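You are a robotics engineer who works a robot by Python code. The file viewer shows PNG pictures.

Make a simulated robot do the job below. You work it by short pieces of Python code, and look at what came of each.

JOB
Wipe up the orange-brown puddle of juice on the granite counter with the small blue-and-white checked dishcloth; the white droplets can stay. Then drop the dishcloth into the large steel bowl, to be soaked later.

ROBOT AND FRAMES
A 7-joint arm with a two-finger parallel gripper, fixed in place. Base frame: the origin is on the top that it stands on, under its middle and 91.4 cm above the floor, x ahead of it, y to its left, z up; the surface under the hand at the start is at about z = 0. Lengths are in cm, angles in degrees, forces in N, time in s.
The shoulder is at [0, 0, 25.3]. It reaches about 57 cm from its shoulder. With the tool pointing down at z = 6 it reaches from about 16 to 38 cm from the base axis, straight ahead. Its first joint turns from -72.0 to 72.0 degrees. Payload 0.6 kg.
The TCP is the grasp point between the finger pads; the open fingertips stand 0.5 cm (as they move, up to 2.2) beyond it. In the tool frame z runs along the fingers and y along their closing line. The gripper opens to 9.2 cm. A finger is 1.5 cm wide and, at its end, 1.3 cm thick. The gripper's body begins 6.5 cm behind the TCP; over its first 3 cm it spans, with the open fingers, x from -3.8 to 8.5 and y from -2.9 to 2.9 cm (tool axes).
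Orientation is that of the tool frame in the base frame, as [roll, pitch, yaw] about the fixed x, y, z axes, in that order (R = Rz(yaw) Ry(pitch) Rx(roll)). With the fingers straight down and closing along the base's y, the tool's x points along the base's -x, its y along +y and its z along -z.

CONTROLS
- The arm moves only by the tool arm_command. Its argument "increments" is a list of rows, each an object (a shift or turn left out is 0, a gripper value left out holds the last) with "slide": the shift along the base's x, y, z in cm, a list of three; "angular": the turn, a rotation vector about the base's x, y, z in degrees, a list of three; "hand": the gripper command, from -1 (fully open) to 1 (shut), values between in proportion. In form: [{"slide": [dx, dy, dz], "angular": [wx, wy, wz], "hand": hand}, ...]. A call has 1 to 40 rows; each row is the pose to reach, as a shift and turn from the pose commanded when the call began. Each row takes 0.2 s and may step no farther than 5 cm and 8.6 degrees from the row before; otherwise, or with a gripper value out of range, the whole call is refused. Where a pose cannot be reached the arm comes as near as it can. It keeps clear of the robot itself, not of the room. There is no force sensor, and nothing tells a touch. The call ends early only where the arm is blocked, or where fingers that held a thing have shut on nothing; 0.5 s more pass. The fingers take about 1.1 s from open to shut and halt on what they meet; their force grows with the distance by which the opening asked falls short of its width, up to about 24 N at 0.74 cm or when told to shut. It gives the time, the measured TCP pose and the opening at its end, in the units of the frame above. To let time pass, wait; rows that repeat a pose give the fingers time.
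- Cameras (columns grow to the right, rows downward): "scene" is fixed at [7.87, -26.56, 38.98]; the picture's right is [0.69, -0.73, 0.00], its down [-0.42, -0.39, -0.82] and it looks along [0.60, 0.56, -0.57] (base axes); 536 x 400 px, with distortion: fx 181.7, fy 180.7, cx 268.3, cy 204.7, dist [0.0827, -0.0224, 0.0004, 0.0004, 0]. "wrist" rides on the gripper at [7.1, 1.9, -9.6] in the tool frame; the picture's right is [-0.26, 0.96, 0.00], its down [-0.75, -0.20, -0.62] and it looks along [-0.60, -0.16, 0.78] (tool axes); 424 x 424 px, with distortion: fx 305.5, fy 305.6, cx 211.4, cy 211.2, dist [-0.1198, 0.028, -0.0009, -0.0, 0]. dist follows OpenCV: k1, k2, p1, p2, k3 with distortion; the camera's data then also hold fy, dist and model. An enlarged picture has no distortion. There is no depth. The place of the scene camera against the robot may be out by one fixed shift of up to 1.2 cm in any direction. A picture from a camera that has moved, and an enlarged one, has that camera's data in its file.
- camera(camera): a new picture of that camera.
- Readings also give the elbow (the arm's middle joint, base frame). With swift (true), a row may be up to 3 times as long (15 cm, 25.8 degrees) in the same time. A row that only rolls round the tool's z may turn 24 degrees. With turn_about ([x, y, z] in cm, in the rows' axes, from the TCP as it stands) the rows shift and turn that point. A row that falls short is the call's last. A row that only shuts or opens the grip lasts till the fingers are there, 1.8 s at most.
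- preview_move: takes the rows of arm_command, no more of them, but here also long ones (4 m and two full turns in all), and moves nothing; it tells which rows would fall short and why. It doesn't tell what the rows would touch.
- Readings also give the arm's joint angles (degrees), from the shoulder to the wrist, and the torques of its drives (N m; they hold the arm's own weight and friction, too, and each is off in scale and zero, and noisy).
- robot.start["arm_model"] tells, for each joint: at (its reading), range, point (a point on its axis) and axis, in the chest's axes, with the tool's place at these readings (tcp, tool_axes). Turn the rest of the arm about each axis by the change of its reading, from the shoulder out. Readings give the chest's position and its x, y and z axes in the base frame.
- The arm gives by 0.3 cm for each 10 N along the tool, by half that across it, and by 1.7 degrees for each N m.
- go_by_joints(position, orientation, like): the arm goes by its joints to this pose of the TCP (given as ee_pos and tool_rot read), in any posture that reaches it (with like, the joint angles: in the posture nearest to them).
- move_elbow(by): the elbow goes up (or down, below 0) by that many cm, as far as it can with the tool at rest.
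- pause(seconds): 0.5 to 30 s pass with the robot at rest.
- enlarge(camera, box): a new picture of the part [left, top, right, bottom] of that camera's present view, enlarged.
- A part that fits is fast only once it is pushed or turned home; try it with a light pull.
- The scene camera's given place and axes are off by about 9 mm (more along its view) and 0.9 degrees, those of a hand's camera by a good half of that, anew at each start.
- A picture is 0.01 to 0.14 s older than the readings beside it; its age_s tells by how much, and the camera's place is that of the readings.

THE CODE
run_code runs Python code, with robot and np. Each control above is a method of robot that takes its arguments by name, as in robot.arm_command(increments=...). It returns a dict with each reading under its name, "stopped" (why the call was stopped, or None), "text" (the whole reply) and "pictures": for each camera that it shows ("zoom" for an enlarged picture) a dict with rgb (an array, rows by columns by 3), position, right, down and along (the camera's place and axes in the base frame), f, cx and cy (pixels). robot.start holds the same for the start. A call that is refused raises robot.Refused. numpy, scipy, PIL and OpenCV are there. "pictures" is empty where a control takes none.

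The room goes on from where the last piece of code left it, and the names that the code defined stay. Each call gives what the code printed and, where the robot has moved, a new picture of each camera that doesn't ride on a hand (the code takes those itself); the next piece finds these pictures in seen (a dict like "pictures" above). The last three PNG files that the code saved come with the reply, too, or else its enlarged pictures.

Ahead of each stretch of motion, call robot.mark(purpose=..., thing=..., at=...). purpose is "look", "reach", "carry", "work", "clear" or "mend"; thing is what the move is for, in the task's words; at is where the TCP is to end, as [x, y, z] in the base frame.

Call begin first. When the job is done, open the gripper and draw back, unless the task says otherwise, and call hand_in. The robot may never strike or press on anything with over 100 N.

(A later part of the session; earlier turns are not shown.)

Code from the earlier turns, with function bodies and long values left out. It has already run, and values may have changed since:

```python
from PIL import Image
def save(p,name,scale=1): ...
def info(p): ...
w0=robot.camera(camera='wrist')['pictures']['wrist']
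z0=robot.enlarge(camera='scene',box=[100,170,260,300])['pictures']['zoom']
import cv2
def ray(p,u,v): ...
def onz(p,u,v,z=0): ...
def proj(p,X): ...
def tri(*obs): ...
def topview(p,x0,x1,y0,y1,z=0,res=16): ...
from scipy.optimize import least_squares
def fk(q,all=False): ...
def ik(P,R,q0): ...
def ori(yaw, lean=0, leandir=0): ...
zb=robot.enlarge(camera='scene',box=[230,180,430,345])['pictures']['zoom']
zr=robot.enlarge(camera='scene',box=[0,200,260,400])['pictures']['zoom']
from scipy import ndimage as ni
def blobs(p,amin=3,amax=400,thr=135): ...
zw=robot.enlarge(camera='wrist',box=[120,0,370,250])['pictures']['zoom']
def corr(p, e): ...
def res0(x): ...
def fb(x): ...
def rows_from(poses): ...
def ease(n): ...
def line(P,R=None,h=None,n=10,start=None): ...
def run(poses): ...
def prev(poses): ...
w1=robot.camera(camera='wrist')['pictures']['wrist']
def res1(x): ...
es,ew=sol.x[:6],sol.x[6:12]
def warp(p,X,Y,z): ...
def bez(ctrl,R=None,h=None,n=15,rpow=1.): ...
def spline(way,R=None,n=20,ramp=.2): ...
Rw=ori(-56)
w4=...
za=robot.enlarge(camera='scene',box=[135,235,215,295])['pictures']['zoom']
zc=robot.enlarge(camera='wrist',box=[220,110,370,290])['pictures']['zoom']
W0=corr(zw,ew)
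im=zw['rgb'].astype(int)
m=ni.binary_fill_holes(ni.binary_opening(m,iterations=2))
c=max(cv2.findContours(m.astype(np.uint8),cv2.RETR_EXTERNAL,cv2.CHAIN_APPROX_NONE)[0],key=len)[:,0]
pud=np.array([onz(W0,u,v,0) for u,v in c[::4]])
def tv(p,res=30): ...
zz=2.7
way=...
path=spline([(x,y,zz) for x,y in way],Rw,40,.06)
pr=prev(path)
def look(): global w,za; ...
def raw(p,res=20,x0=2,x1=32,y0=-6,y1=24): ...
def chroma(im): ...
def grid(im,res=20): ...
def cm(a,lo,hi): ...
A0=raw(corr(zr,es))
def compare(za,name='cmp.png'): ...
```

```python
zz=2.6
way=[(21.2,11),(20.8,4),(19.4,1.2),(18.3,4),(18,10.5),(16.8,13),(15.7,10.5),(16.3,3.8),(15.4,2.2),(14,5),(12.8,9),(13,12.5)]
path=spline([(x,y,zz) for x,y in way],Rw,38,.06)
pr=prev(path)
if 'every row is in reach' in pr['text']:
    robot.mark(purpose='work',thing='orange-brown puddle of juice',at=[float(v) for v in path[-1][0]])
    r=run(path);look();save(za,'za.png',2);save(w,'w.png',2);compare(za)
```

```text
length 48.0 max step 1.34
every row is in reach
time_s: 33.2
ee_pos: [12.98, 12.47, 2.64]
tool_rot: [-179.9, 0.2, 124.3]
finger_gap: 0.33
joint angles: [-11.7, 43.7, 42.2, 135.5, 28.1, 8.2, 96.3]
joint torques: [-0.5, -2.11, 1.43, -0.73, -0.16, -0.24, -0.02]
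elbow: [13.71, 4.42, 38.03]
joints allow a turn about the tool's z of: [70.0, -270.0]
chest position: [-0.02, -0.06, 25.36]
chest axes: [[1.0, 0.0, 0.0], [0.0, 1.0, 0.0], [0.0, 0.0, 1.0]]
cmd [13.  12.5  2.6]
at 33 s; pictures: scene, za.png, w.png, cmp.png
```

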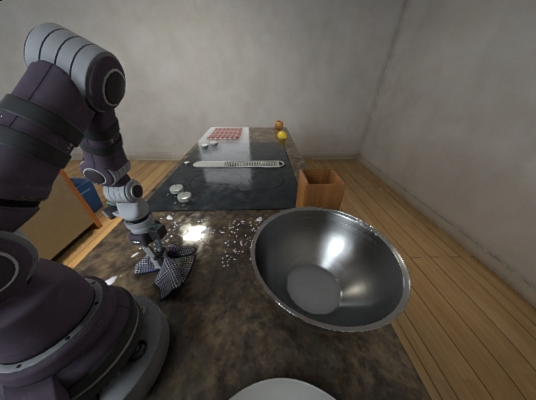

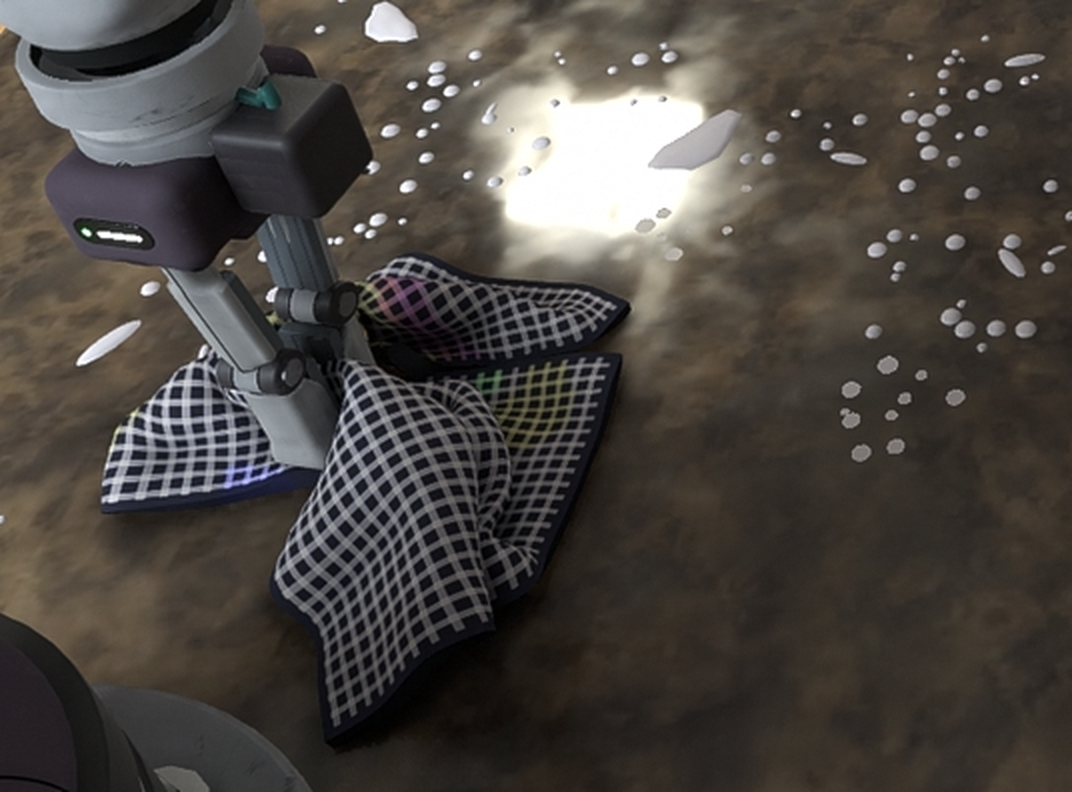

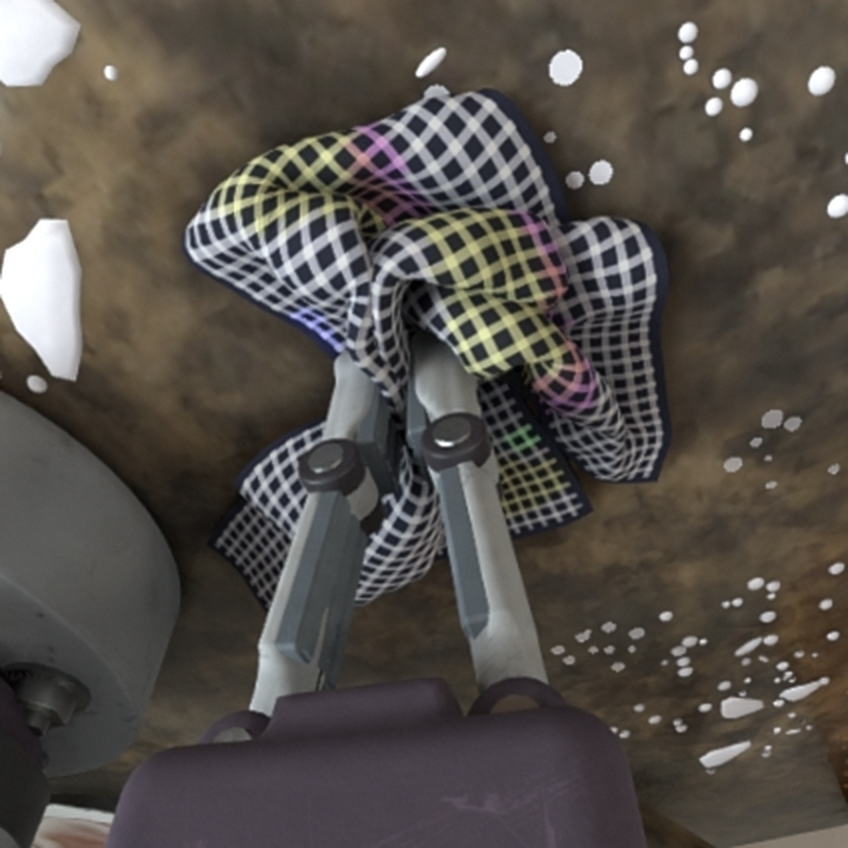

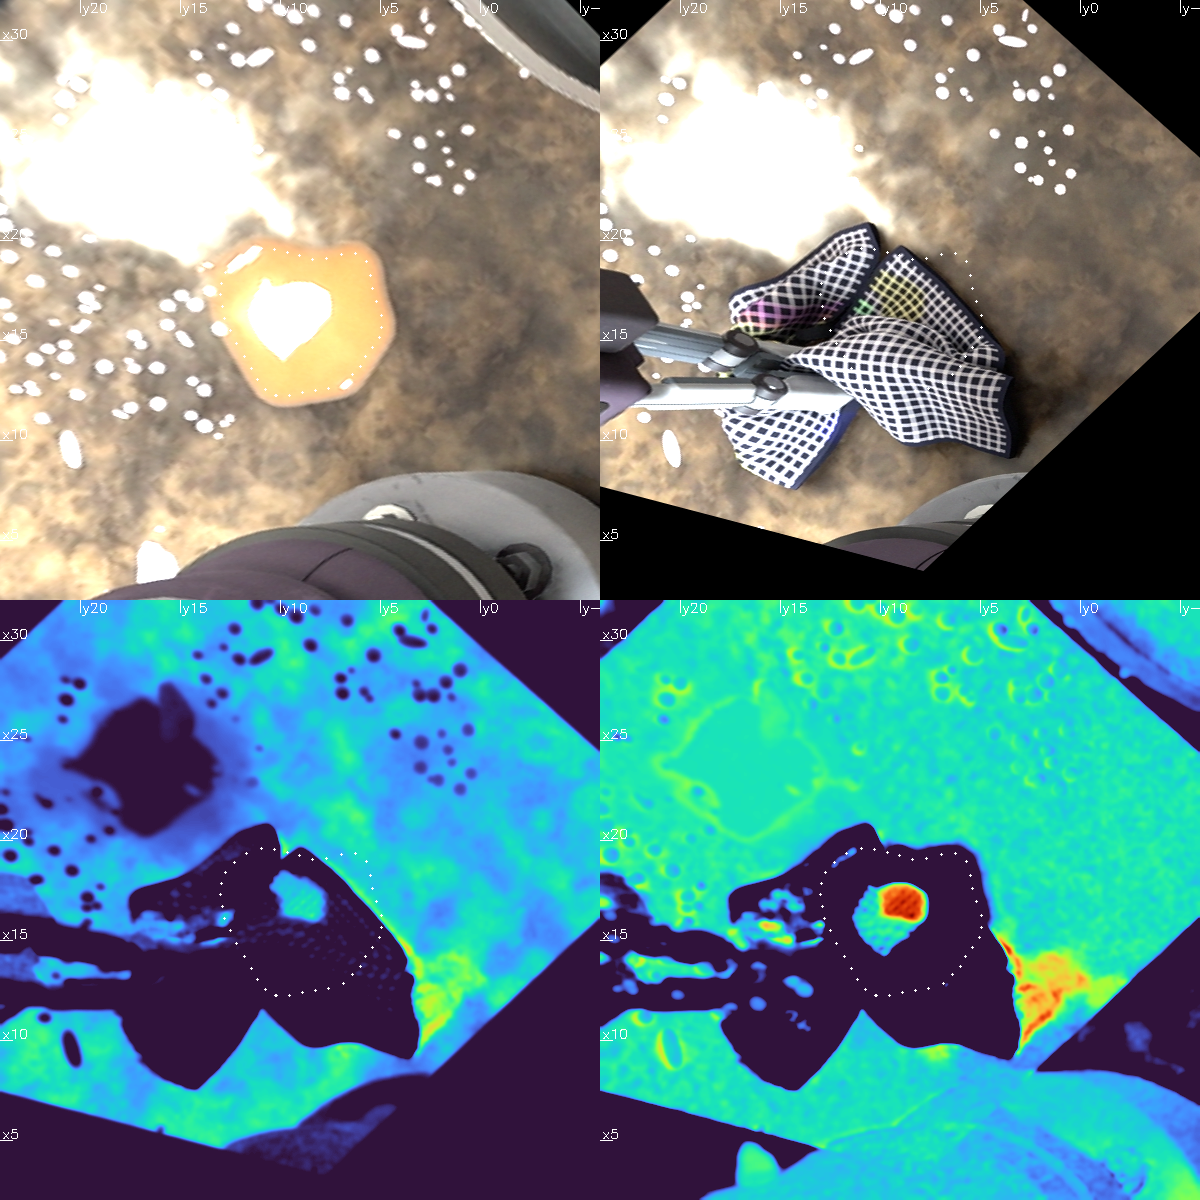

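```python
Pm=np.array([23,3,26.]);Rm=ori(-66)
path=bez([(13.8,12.5,14),(17,9.5,23),Pm],Rm,1,14)
pr=prev(path)
if 'every row is in reach' in pr['text']:
    robot.mark(purpose='carry',thing='blue-and-white checked dishcloth',at=[float(v) for v in Pm])
    r=run(path);look();save(za,'za.png',2);save(w,'w.png',2);compare(za)
```

```text
every row is in reach
time_s: 36.5
ee_pos: [22.79, 3.0, 25.96]
tool_rot: [179.9, 0.1, 114.1]
finger_gap: 0.33
joint angles: [8.7, 6.1, 23.2, 89.6, 24.8, 84.1, 55.6]
joint torques: [-0.43, -2.85, -0.22, -1.41, 0.08, -0.09, -0.07]
elbow: [4.31, 0.57, 43.79]
joints allow a turn about the tool's z of: [160.0, -310.0]
chest position: [-0.02, -0.06, 25.36]
chest axes: [[1.0, 0.0, 0.0], [0.0, 1.0, 0.0], [0.0, 0.0, 1.0]]
cmd [23.  3. 26.]
at 37 s; pictures: scene, za.png, w.png, cmp.png
```

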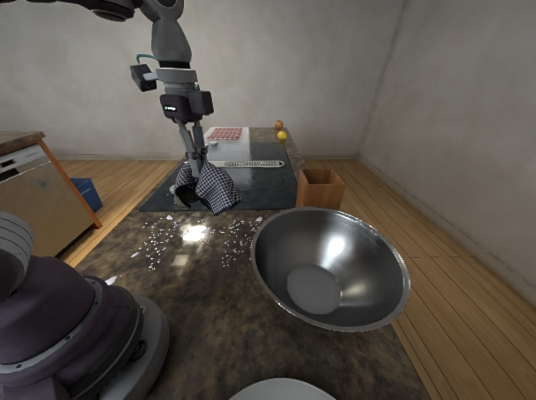

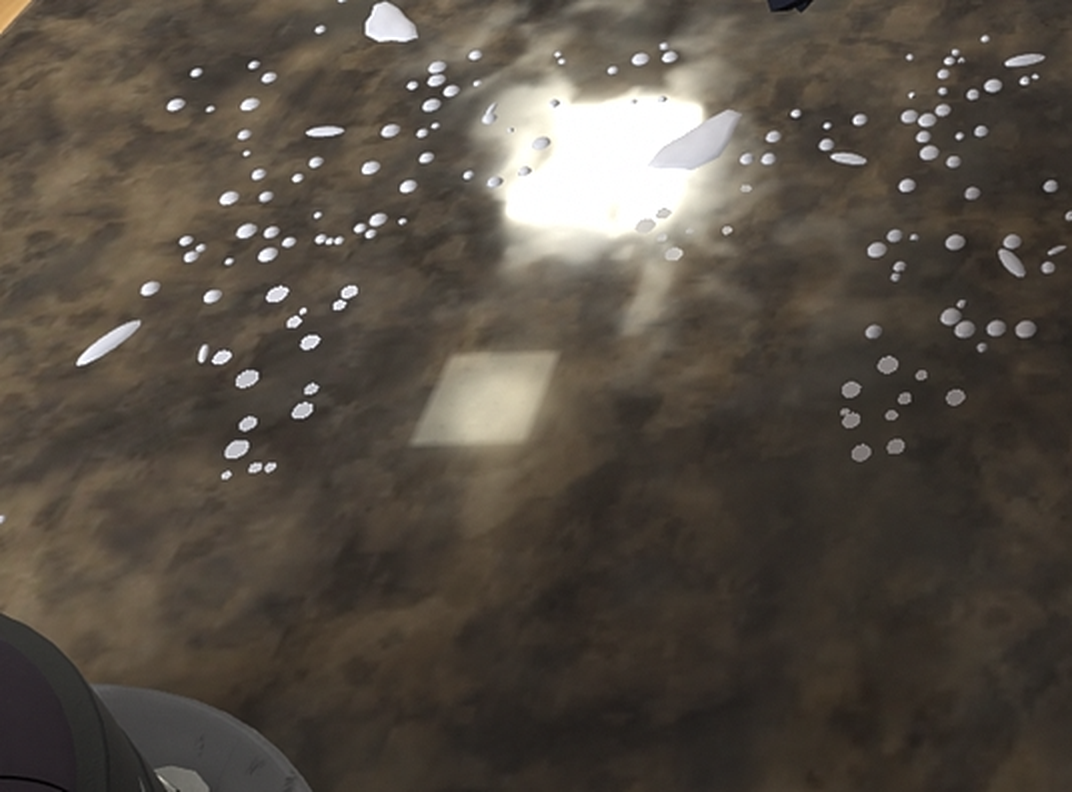

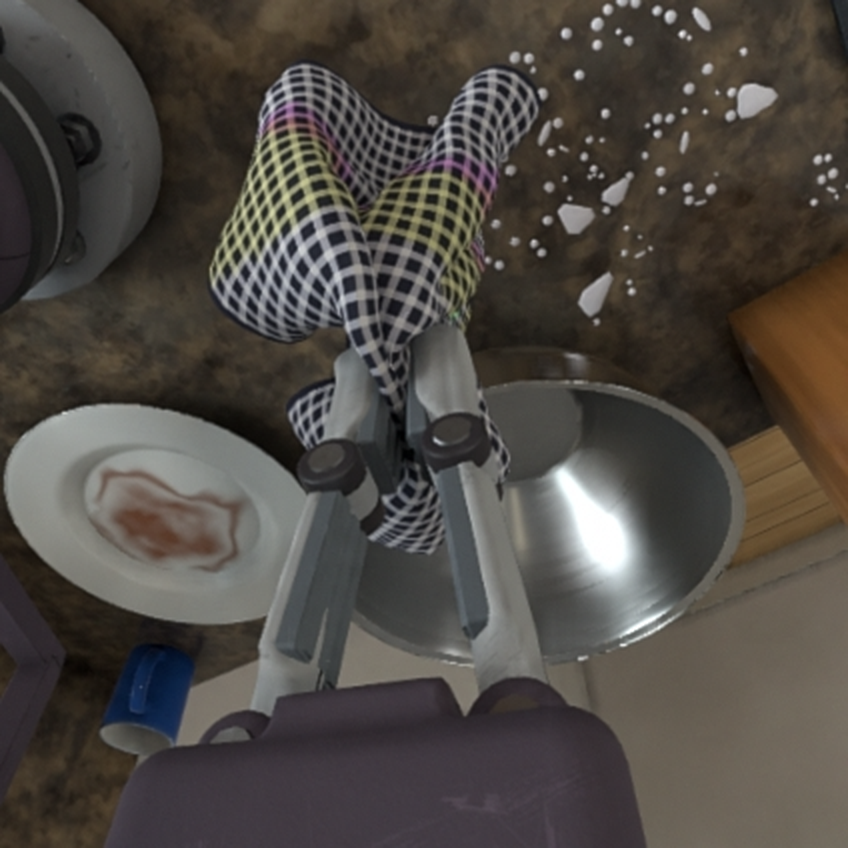

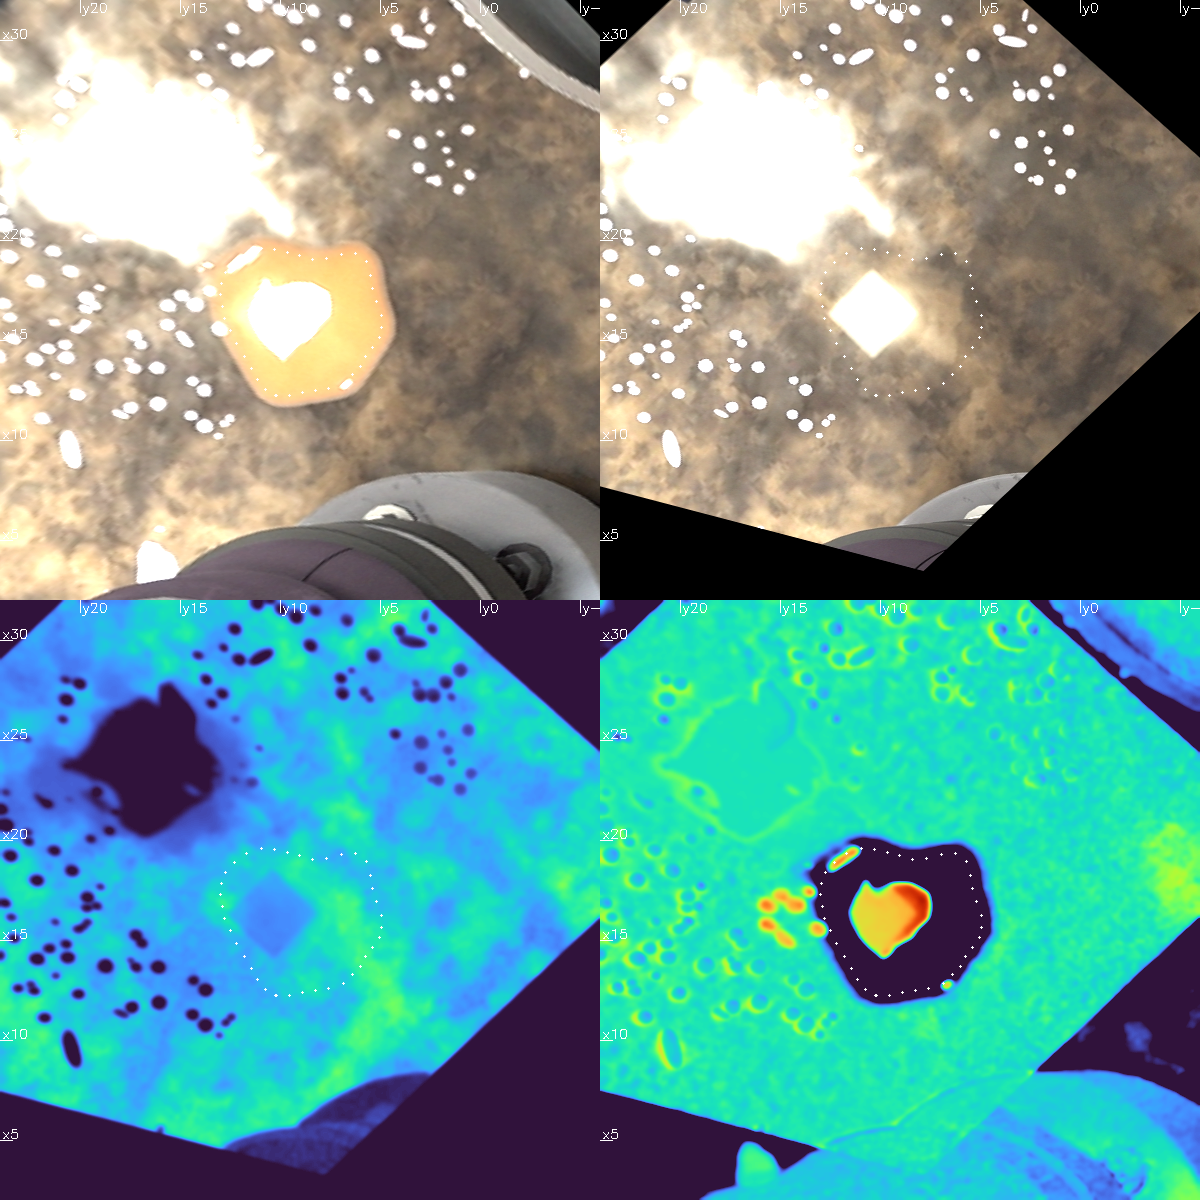

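```python
zs=[robot.enlarge(camera='scene',box=[145,237,220,293])['pictures']['zoom'] for i in range(3)]
av=np.mean([p['rgb'] for p in zs],0)
Image.fromarray(np.clip(av*1.6,0,255).astype(np.uint8)).resize((1072,792),Image.LANCZOS).save('zs.png')
Wm=corr(w,ew)
a=raw(corr(w0,ew));b=raw(Wm);g=lambda a:grid(np.clip(a*2.,0,255).astype(np.uint8))
Image.fromarray(np.vstack([np.hstack([g(a),g(b)]),np.hstack([cm(chroma(a),0,1.2),cm(chroma(b),0,1.2)])])).save('cmpw.png')
rim_m=np.array([(500,381),(600,384),(690,420),(735,470),(745,515),(720,577),(650,633),(570,661),(450,661),(380,636)])/2
ZB=corr(zb,es);W0=corr(w0,ew)
def fb2(x): return fb(x)+[np.linalg.norm(onz(Wm,u,v,x[2])[:2]-x[:2])-x[3] for u,v in rim_m]
sb=least_squares(fb2,[33,-17,12,13]);print('bowl',sb.x,np.abs(sb.fun).max())
zh=robot.enlarge(camera='scene',box=[110,40,340,250])['pictures']['zoom']; save(zh,'zh.png',2)
```

```text
bowl [ 32.79 -17.67  12.26  12.98] 0.5778275861772073
at 37 s; pictures: zs.png, cmpw.png, zh.png
```

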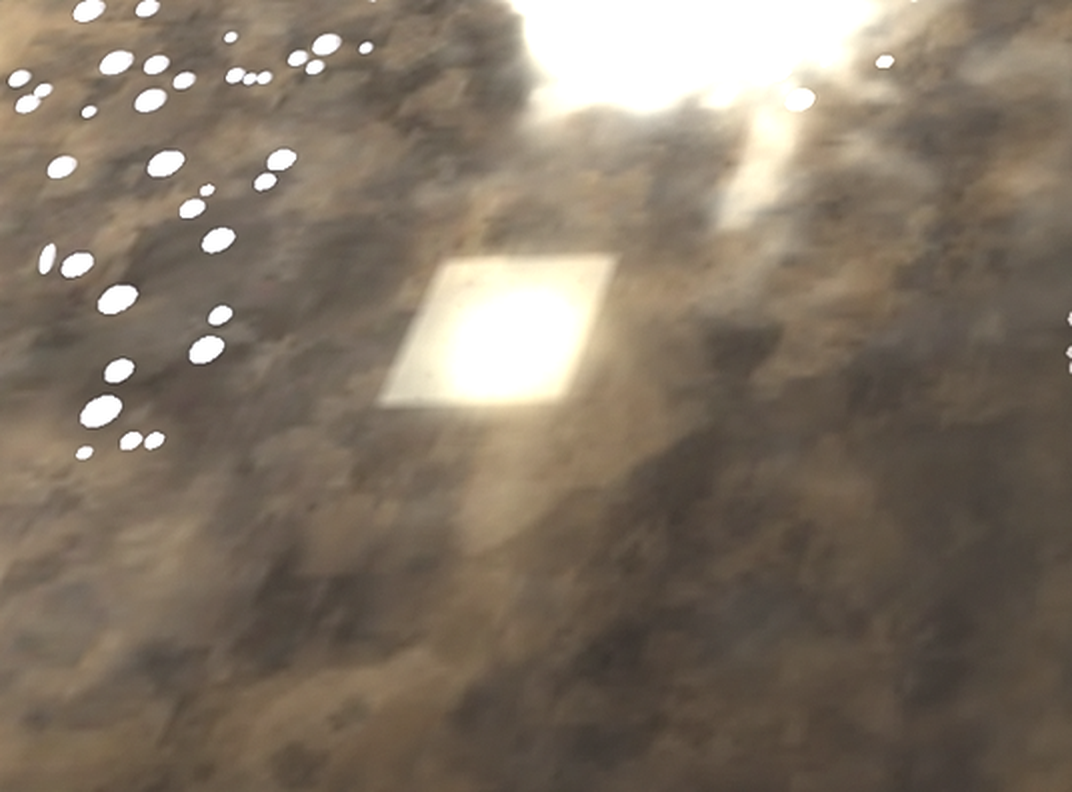

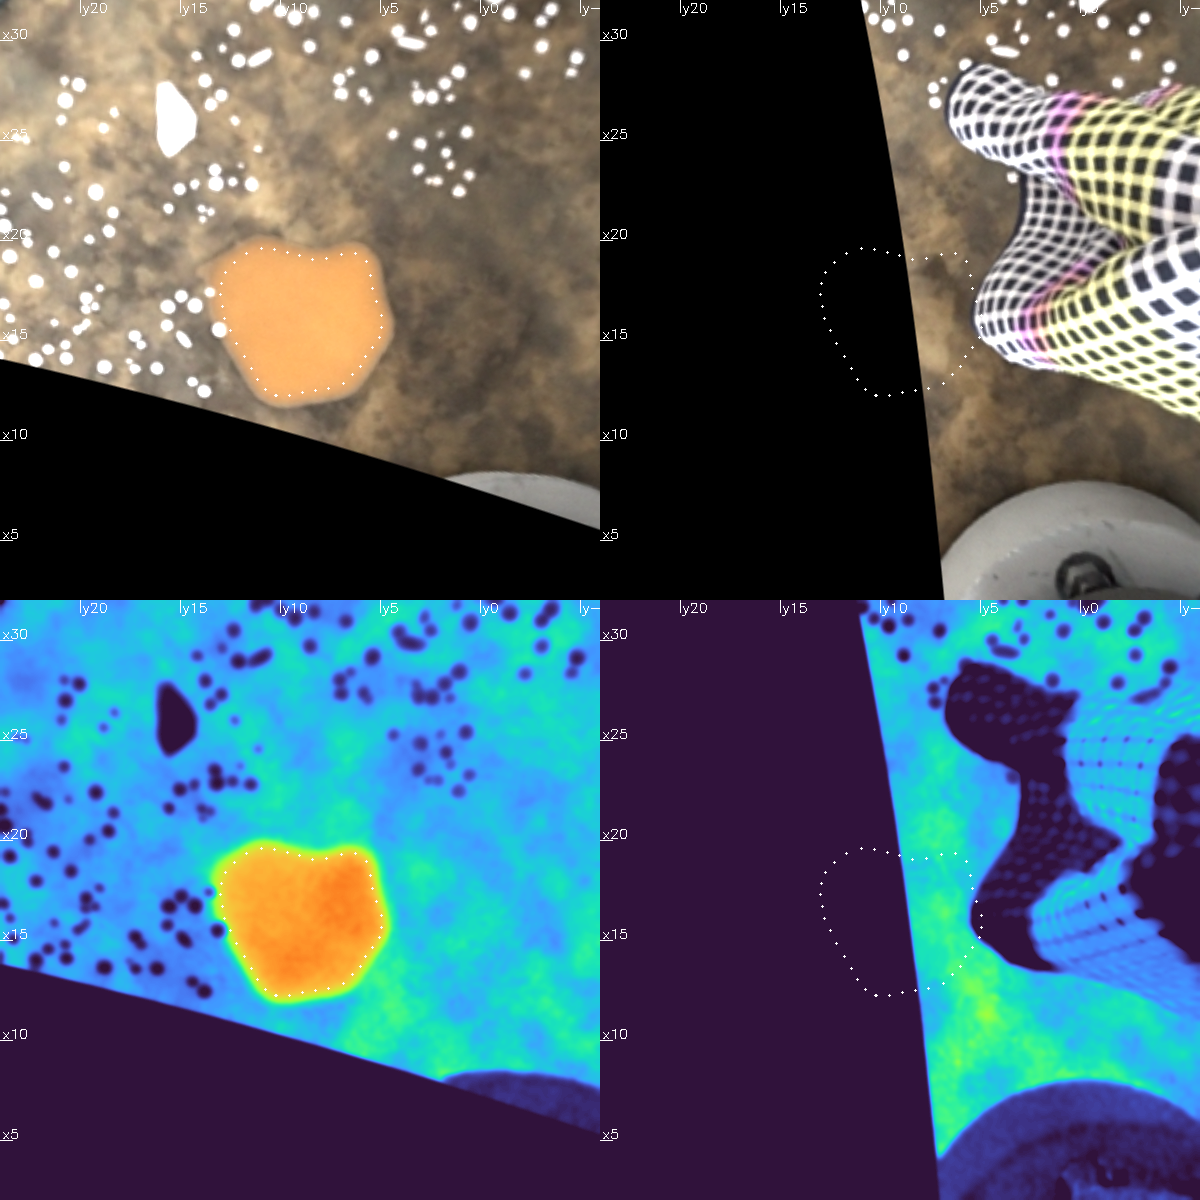

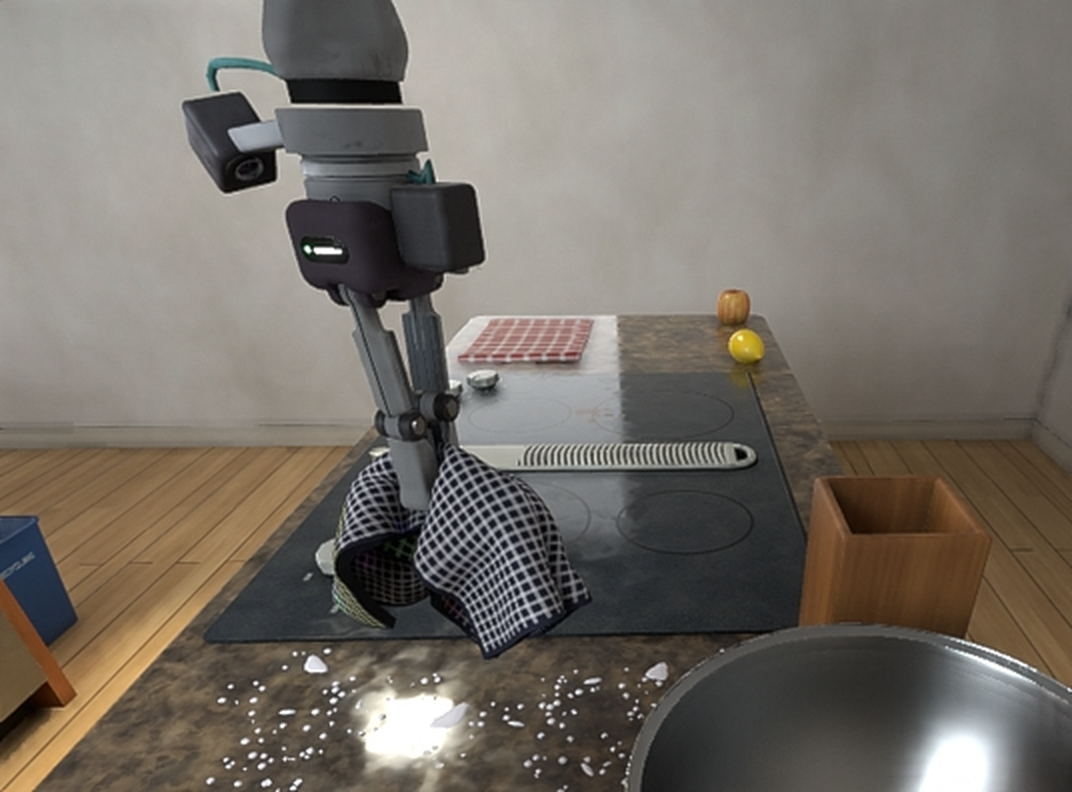

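```python
print(proj(Wm,[[14.5,7,0],[12,7,0],[20,8,0]]))
zq=[robot.enlarge(camera='wrist',box=[105,0,205,70])['pictures']['zoom'] for i in range(3)]
av=np.mean([p['rgb'] for p in zq],0)
Image.fromarray(np.clip(av*1.6,0,255).astype(np.uint8)).resize((848,848),Image.LANCZOS).save('zq.png')
zwide=robot.enlarge(camera='scene',box=[130,230,420,400])['pictures']['zoom']
kw=dict(res=8,x0=-25,x1=60,y0=-50,y1=50)
ims=[raw(corr(p,e),**kw) for p,e in [(zwide,es),(w,ew),(w0,ew),(w1,ew)]]
ims=[np.clip(i*1.8,0,255).astype(np.uint8) for i in ims]
Image.fromarray(np.vstack([np.hstack(ims[:2]),np.hstack(ims[2:])])).save('wide.png')
```

```text
[[138.64  11.68]
 [114.53   8.46]
 [192.73   9.04]]
at 37 s; pictures: zq.png, wide.png
```

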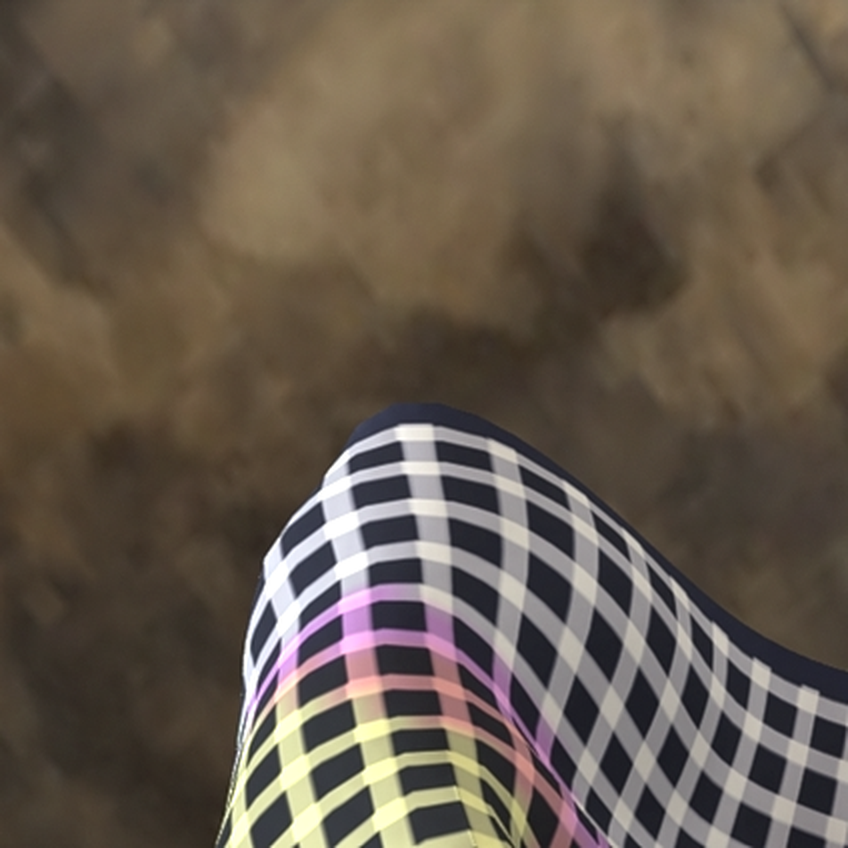

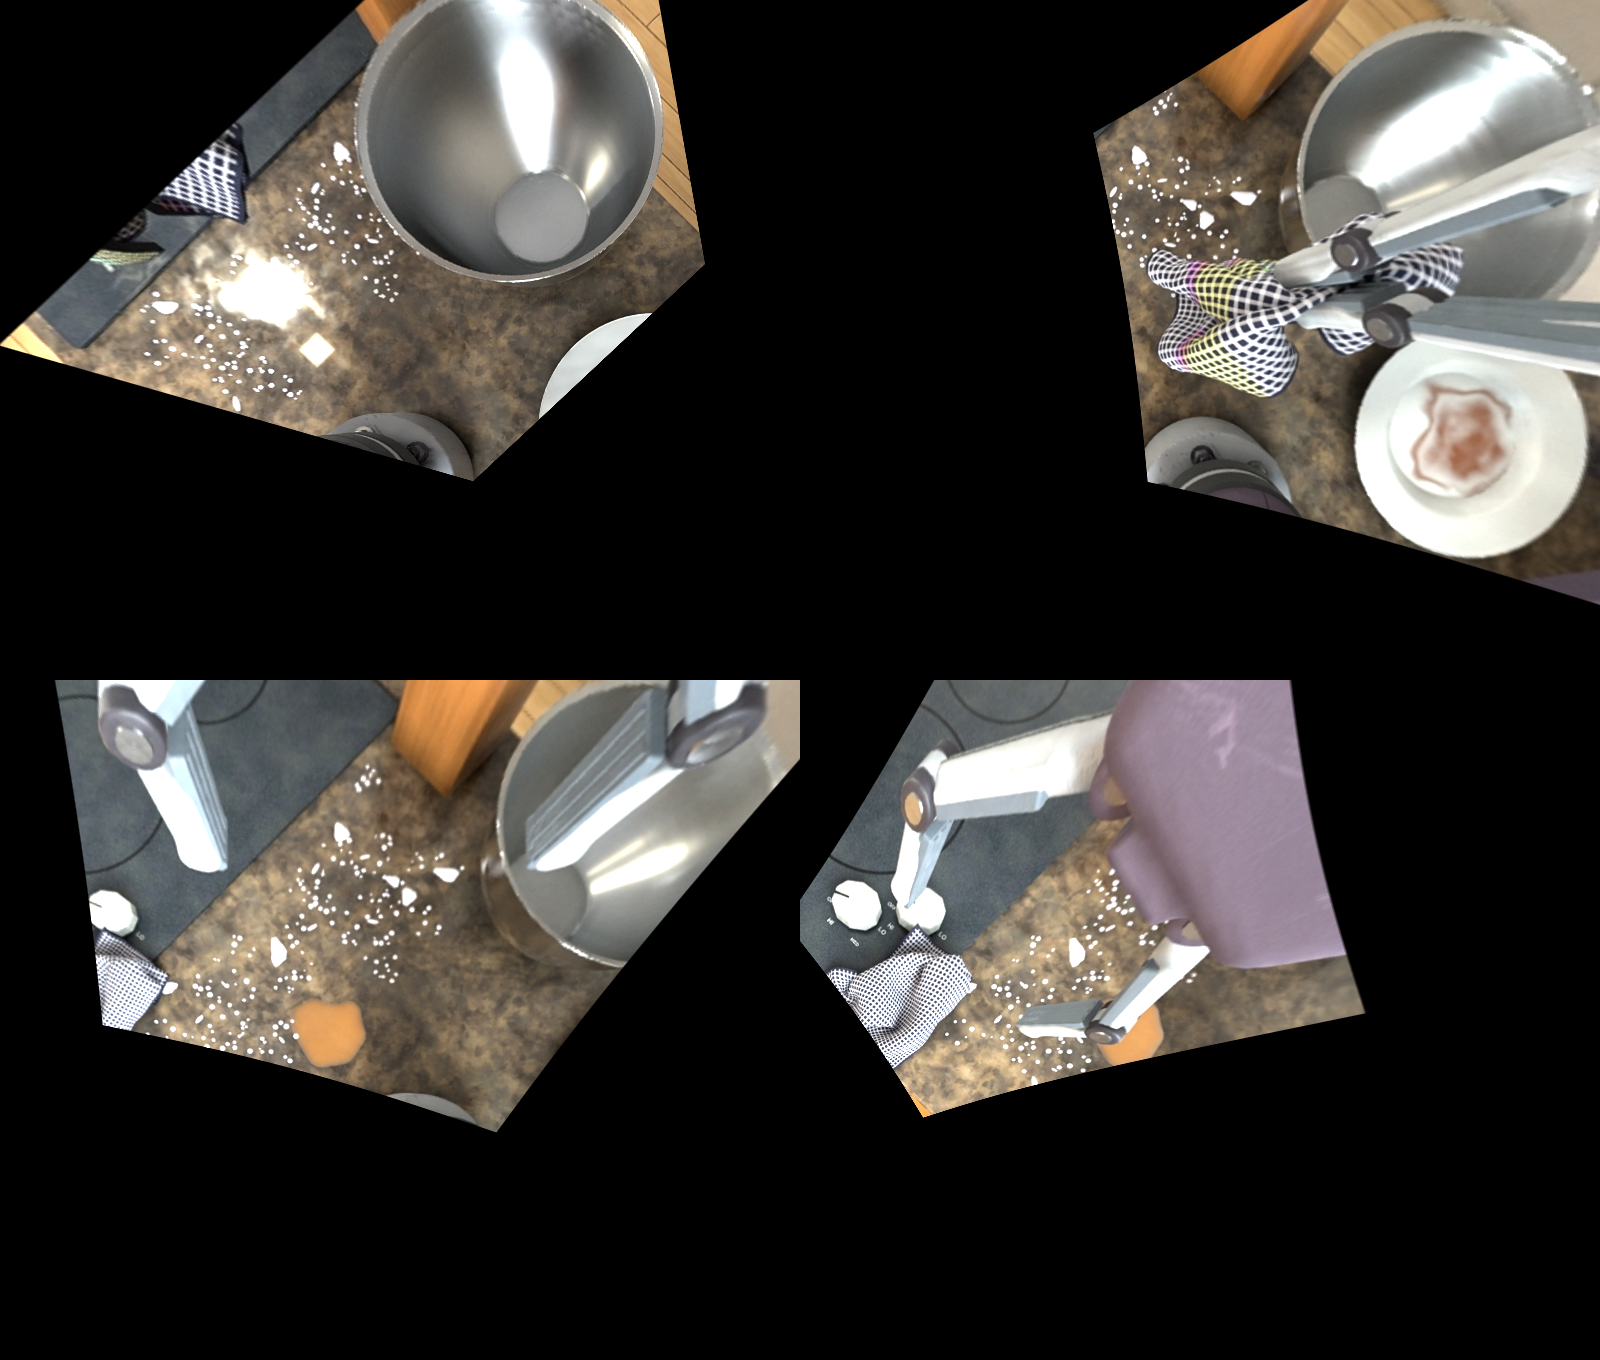

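```python
kw=dict(res=40,x0=10,x1=22,y0=3,y1=15)
a=raw(corr(zw,ew),**kw);b=np.mean([raw(corr(p,es),**kw) for p in zs],0);c=np.mean([raw(corr(p,ew),**kw) for p in zq],0);d=raw(corr(z0,es),**kw)
def st(x,lo,hi): return np.repeat((np.clip((x-lo)/(hi-lo),0,1)*255).astype(np.uint8)[...,None],3,2)
ab=cv2.GaussianBlur(a,(0,0),4);print(np.percentile(ab[140:340,140:340].reshape(-1,3),[1,50,99],axis=0))
lo,hi=np.percentile(ab[140:340,140:340,2],[1,99])
ch=np.log((cv2.GaussianBlur(b,(0,0),3)[...,0]+1)/(cv2.GaussianBlur(b,(0,0),3)[...,1]+1))
Image.fromarray(np.vstack([np.hstack([st(ab[...,2],lo-2,hi+2),st(b[...,1],35,110),st(c[...,1],25,95)]),np.hstack([st(b[...,1],100,230),st(ch,0,.35),d.astype(np.uint8)])])).save('chk.png')
print(b[230,120:280:12]);print(d[230,120:320:12])
Pb=np.array([32.5,-17.6,14.5]);Rb=ori(-90,6,-28)
pathb=bez([(28,-6,28),(31.5,-16.5,28),(32.3,-17.5,23),Pb],Rb,1,16,.7)
print(np.array([p[0] for p in pathb]));pr=prev(pathb)
```

```text
[[119.89  85.33  48.62]
 [123.82  88.    50.97]
 [127.89  90.74  52.48]]
[[158.   147.67 125.33]
 [158.33 148.33 129.33]
 [166.   158.33 139.  ]
 [183.33 175.33 154.33]
 [195.67 189.   165.33]
 [204.33 196.33 171.67]
 [205.   196.67 172.  ]
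 [205.   196.67 172.  ]
 [206.67 197.33 172.33]
 [206.   197.   170.67]
 [201.67 191.33 165.33]
 [188.   177.67 152.67]
 [166.   156.   131.67]
 [126.   113.67  93.  ]]
[[135.  99.  64.]
 [144. 109.  74.]
 [227. 219. 211.]
 [255. 254. 254.]
 [254. 254. 254.]
 [255. 254. 255.]
 [255. 255. 254.]
 [254. 254. 254.]
 [254. 255. 254.]
 [255. 255. 255.]
 [255. 255. 255.]
 [255. 255. 255.]
 [255. 255. 255.]
 [255. 255. 255.]
 [255. 255. 251.]
 [145. 115.  83.]
 [140. 101.  61.]]
[[ 23.17   2.7   26.07]
 [ 23.63   1.85  26.24]
 [ 24.32   0.51  26.49]
 [ 25.2   -1.25  26.75]
 [ 26.2   -3.36  26.97]
 [ 27.29  -5.75  27.08]
 [ 28.4   -8.32  26.97]
 [ 29.51 -10.95  26.52]
 [ 30.55 -13.45  25.53]
 [ 31.41 -15.48  23.82]
 [ 31.96 -16.71  21.58]
 [ 32.25 -17.28  19.33]
 [ 32.39 -17.5   17.36]
 [ 32.46 -17.57  15.83]
 [ 32.49 -17.6   14.85]
 [ 32.5  -17.6   14.5 ]]
every row is in reach
at 37 s; pictures: scene, chk.png
```

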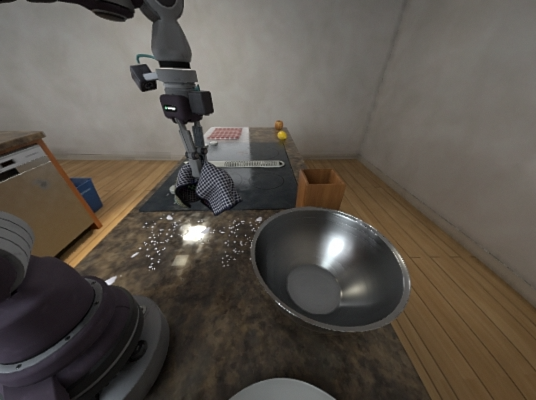

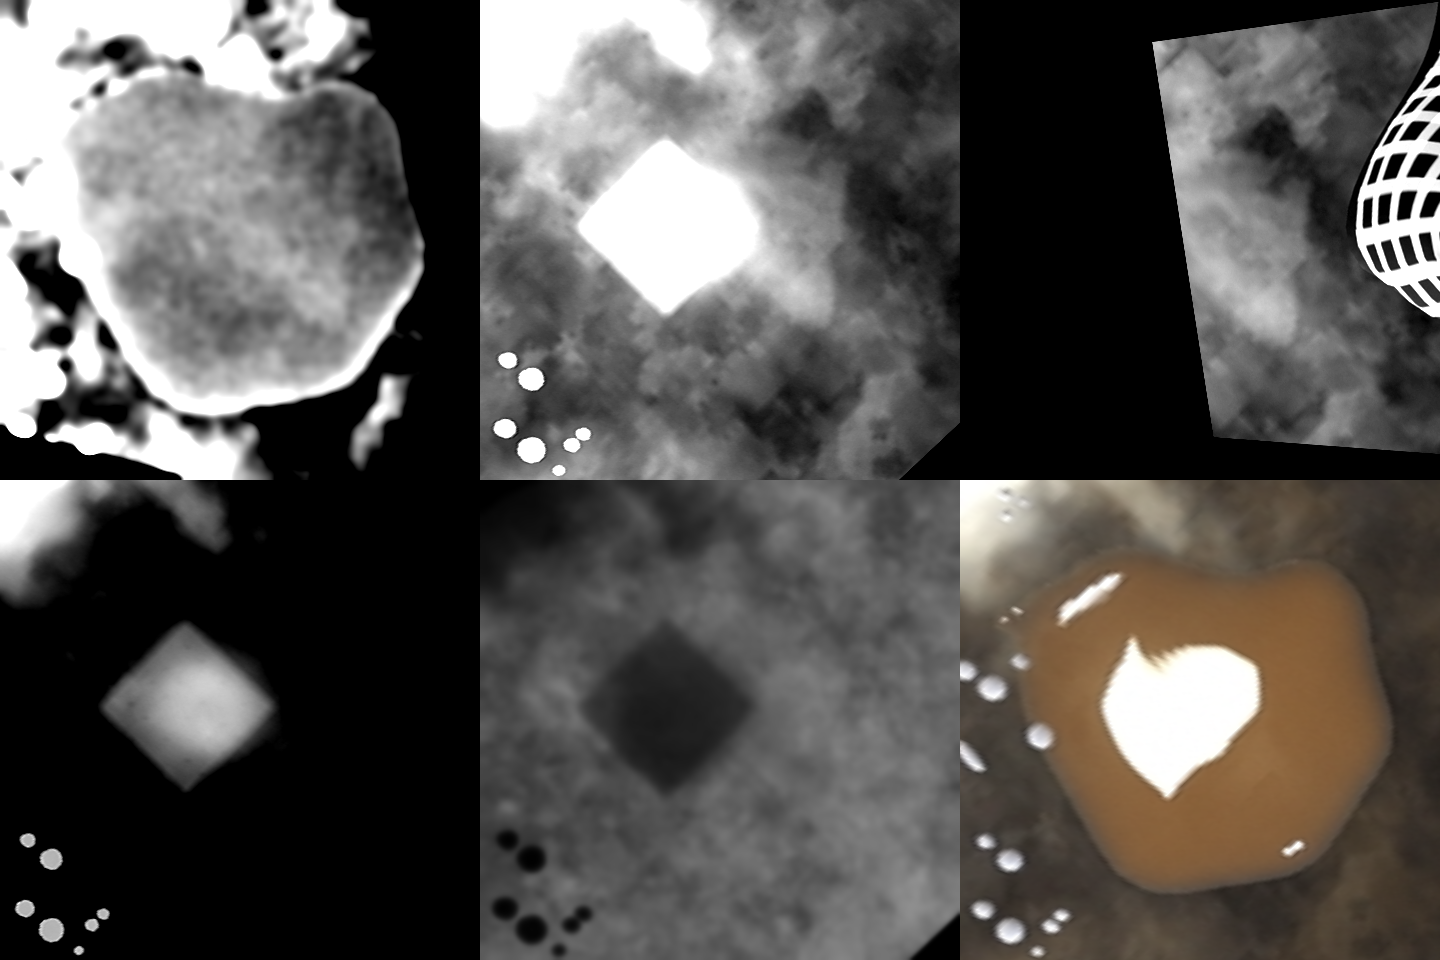

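```python
Pb=np.array([32.5,-17.6,14.]);Rb=ori(-85,6,-28)
pathb=bez([(28,-6,27),(31.5,-16.5,27),(32.3,-17.5,23),Pb],Rb,1,15,.7)
pr=prev(pathb)
if 'every row is in reach' in pr['text']:
    robot.mark(purpose='carry',thing='dishcloth into the large steel bowl',at=[float(v) for v in Pb])
    r=run(pathb)
    w=robot.camera(camera='wrist')['pictures']['wrist'];save(w,'w.png',2)
    zh=robot.enlarge(camera='scene',box=[220,170,440,345])['pictures']['zoom']; save(zh,'zh.png',2)
    za=robot.enlarge(camera='scene',box=[110,175,280,305])['pictures']['zoom']; save(za,'za.png',2)
```

```text
every row is in reach
time_s: 40.7
ee_pos: [32.56, -17.59, 13.96]
tool_rot: [175.0, 3.3, 94.7]
finger_gap: 0.33
joint angles: [29.8, 51.9, 8.8, 54.0, 19.1, 67.2, 42.1]
joint torques: [-0.45, -4.55, -0.19, -1.74, 0.07, -0.01, 0.03]
elbow: [14.06, -7.91, 35.39]
joints allow a turn about the tool's z of: [170.0, -280.0]
chest position: [-0.02, -0.06, 25.36]
chest axes: [[1.0, 0.0, 0.0], [0.0, 1.0, 0.0], [0.0, 0.0, 1.0]]
cmd [ 32.5 -17.6  14. ]
at 41 s; pictures: scene, w.png, zh.png, za.png
```

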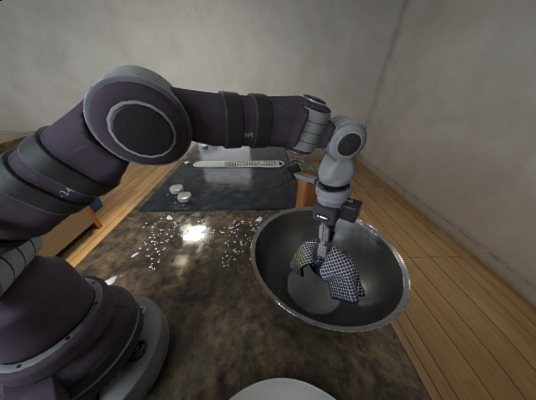

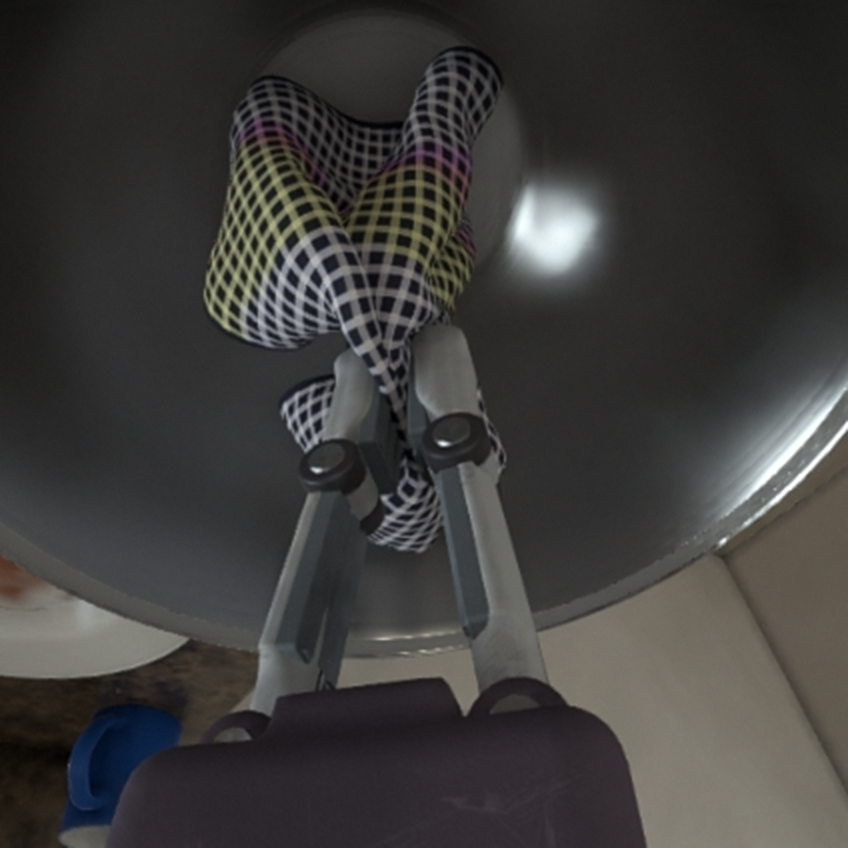

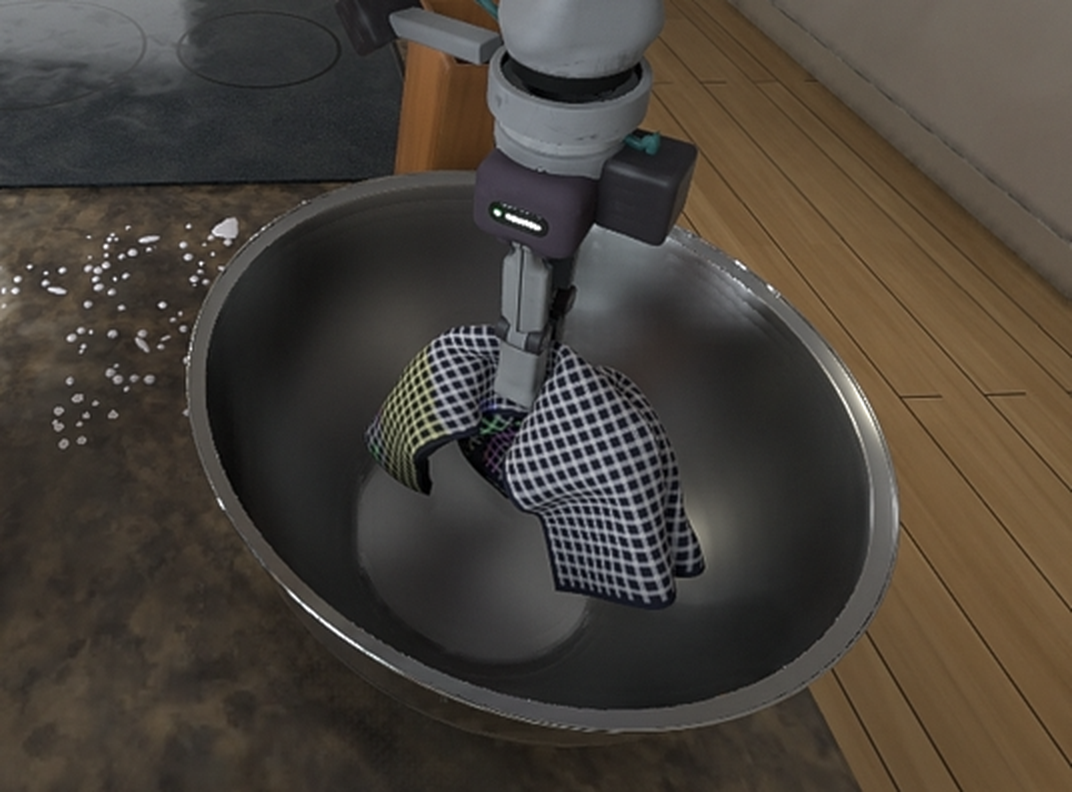

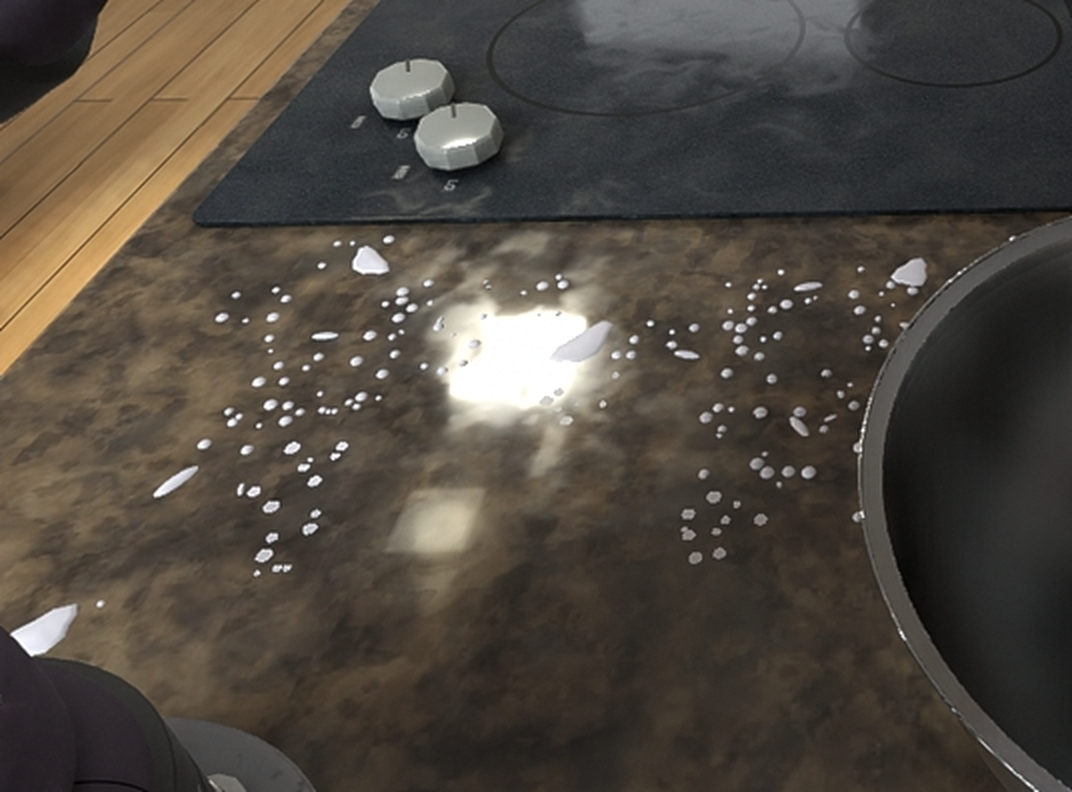

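```python
zs2=[robot.enlarge(camera='scene',box=[145,237,220,293])['pictures']['zoom'] for i in range(3)]
kw=dict(res=30,x0=8,x1=24,y0=1,y1=17)
b1_=np.mean([raw(corr(p,es),**kw) for p in zs],0);b2_=np.mean([raw(corr(p,es),**kw) for p in zs2],0)
G=lambda x:cv2.GaussianBlur(x,(0,0),3)+1
u8=lambda x:np.clip(x*1.3,0,255).astype(np.uint8)
Image.fromarray(np.vstack([np.hstack([u8(b1_),u8(b2_),st(np.log(G(b2_)[...,1]/G(b1_)[...,1]),-.25,.15)]),np.hstack([st(chroma(b1_),0,.8),st(chroma(b2_),0,.8),st(chroma(b2_)-chroma(b1_),-.1,.1)])])).save('chk.png')
```

```text
at 41 s; pictures: chk.png
```

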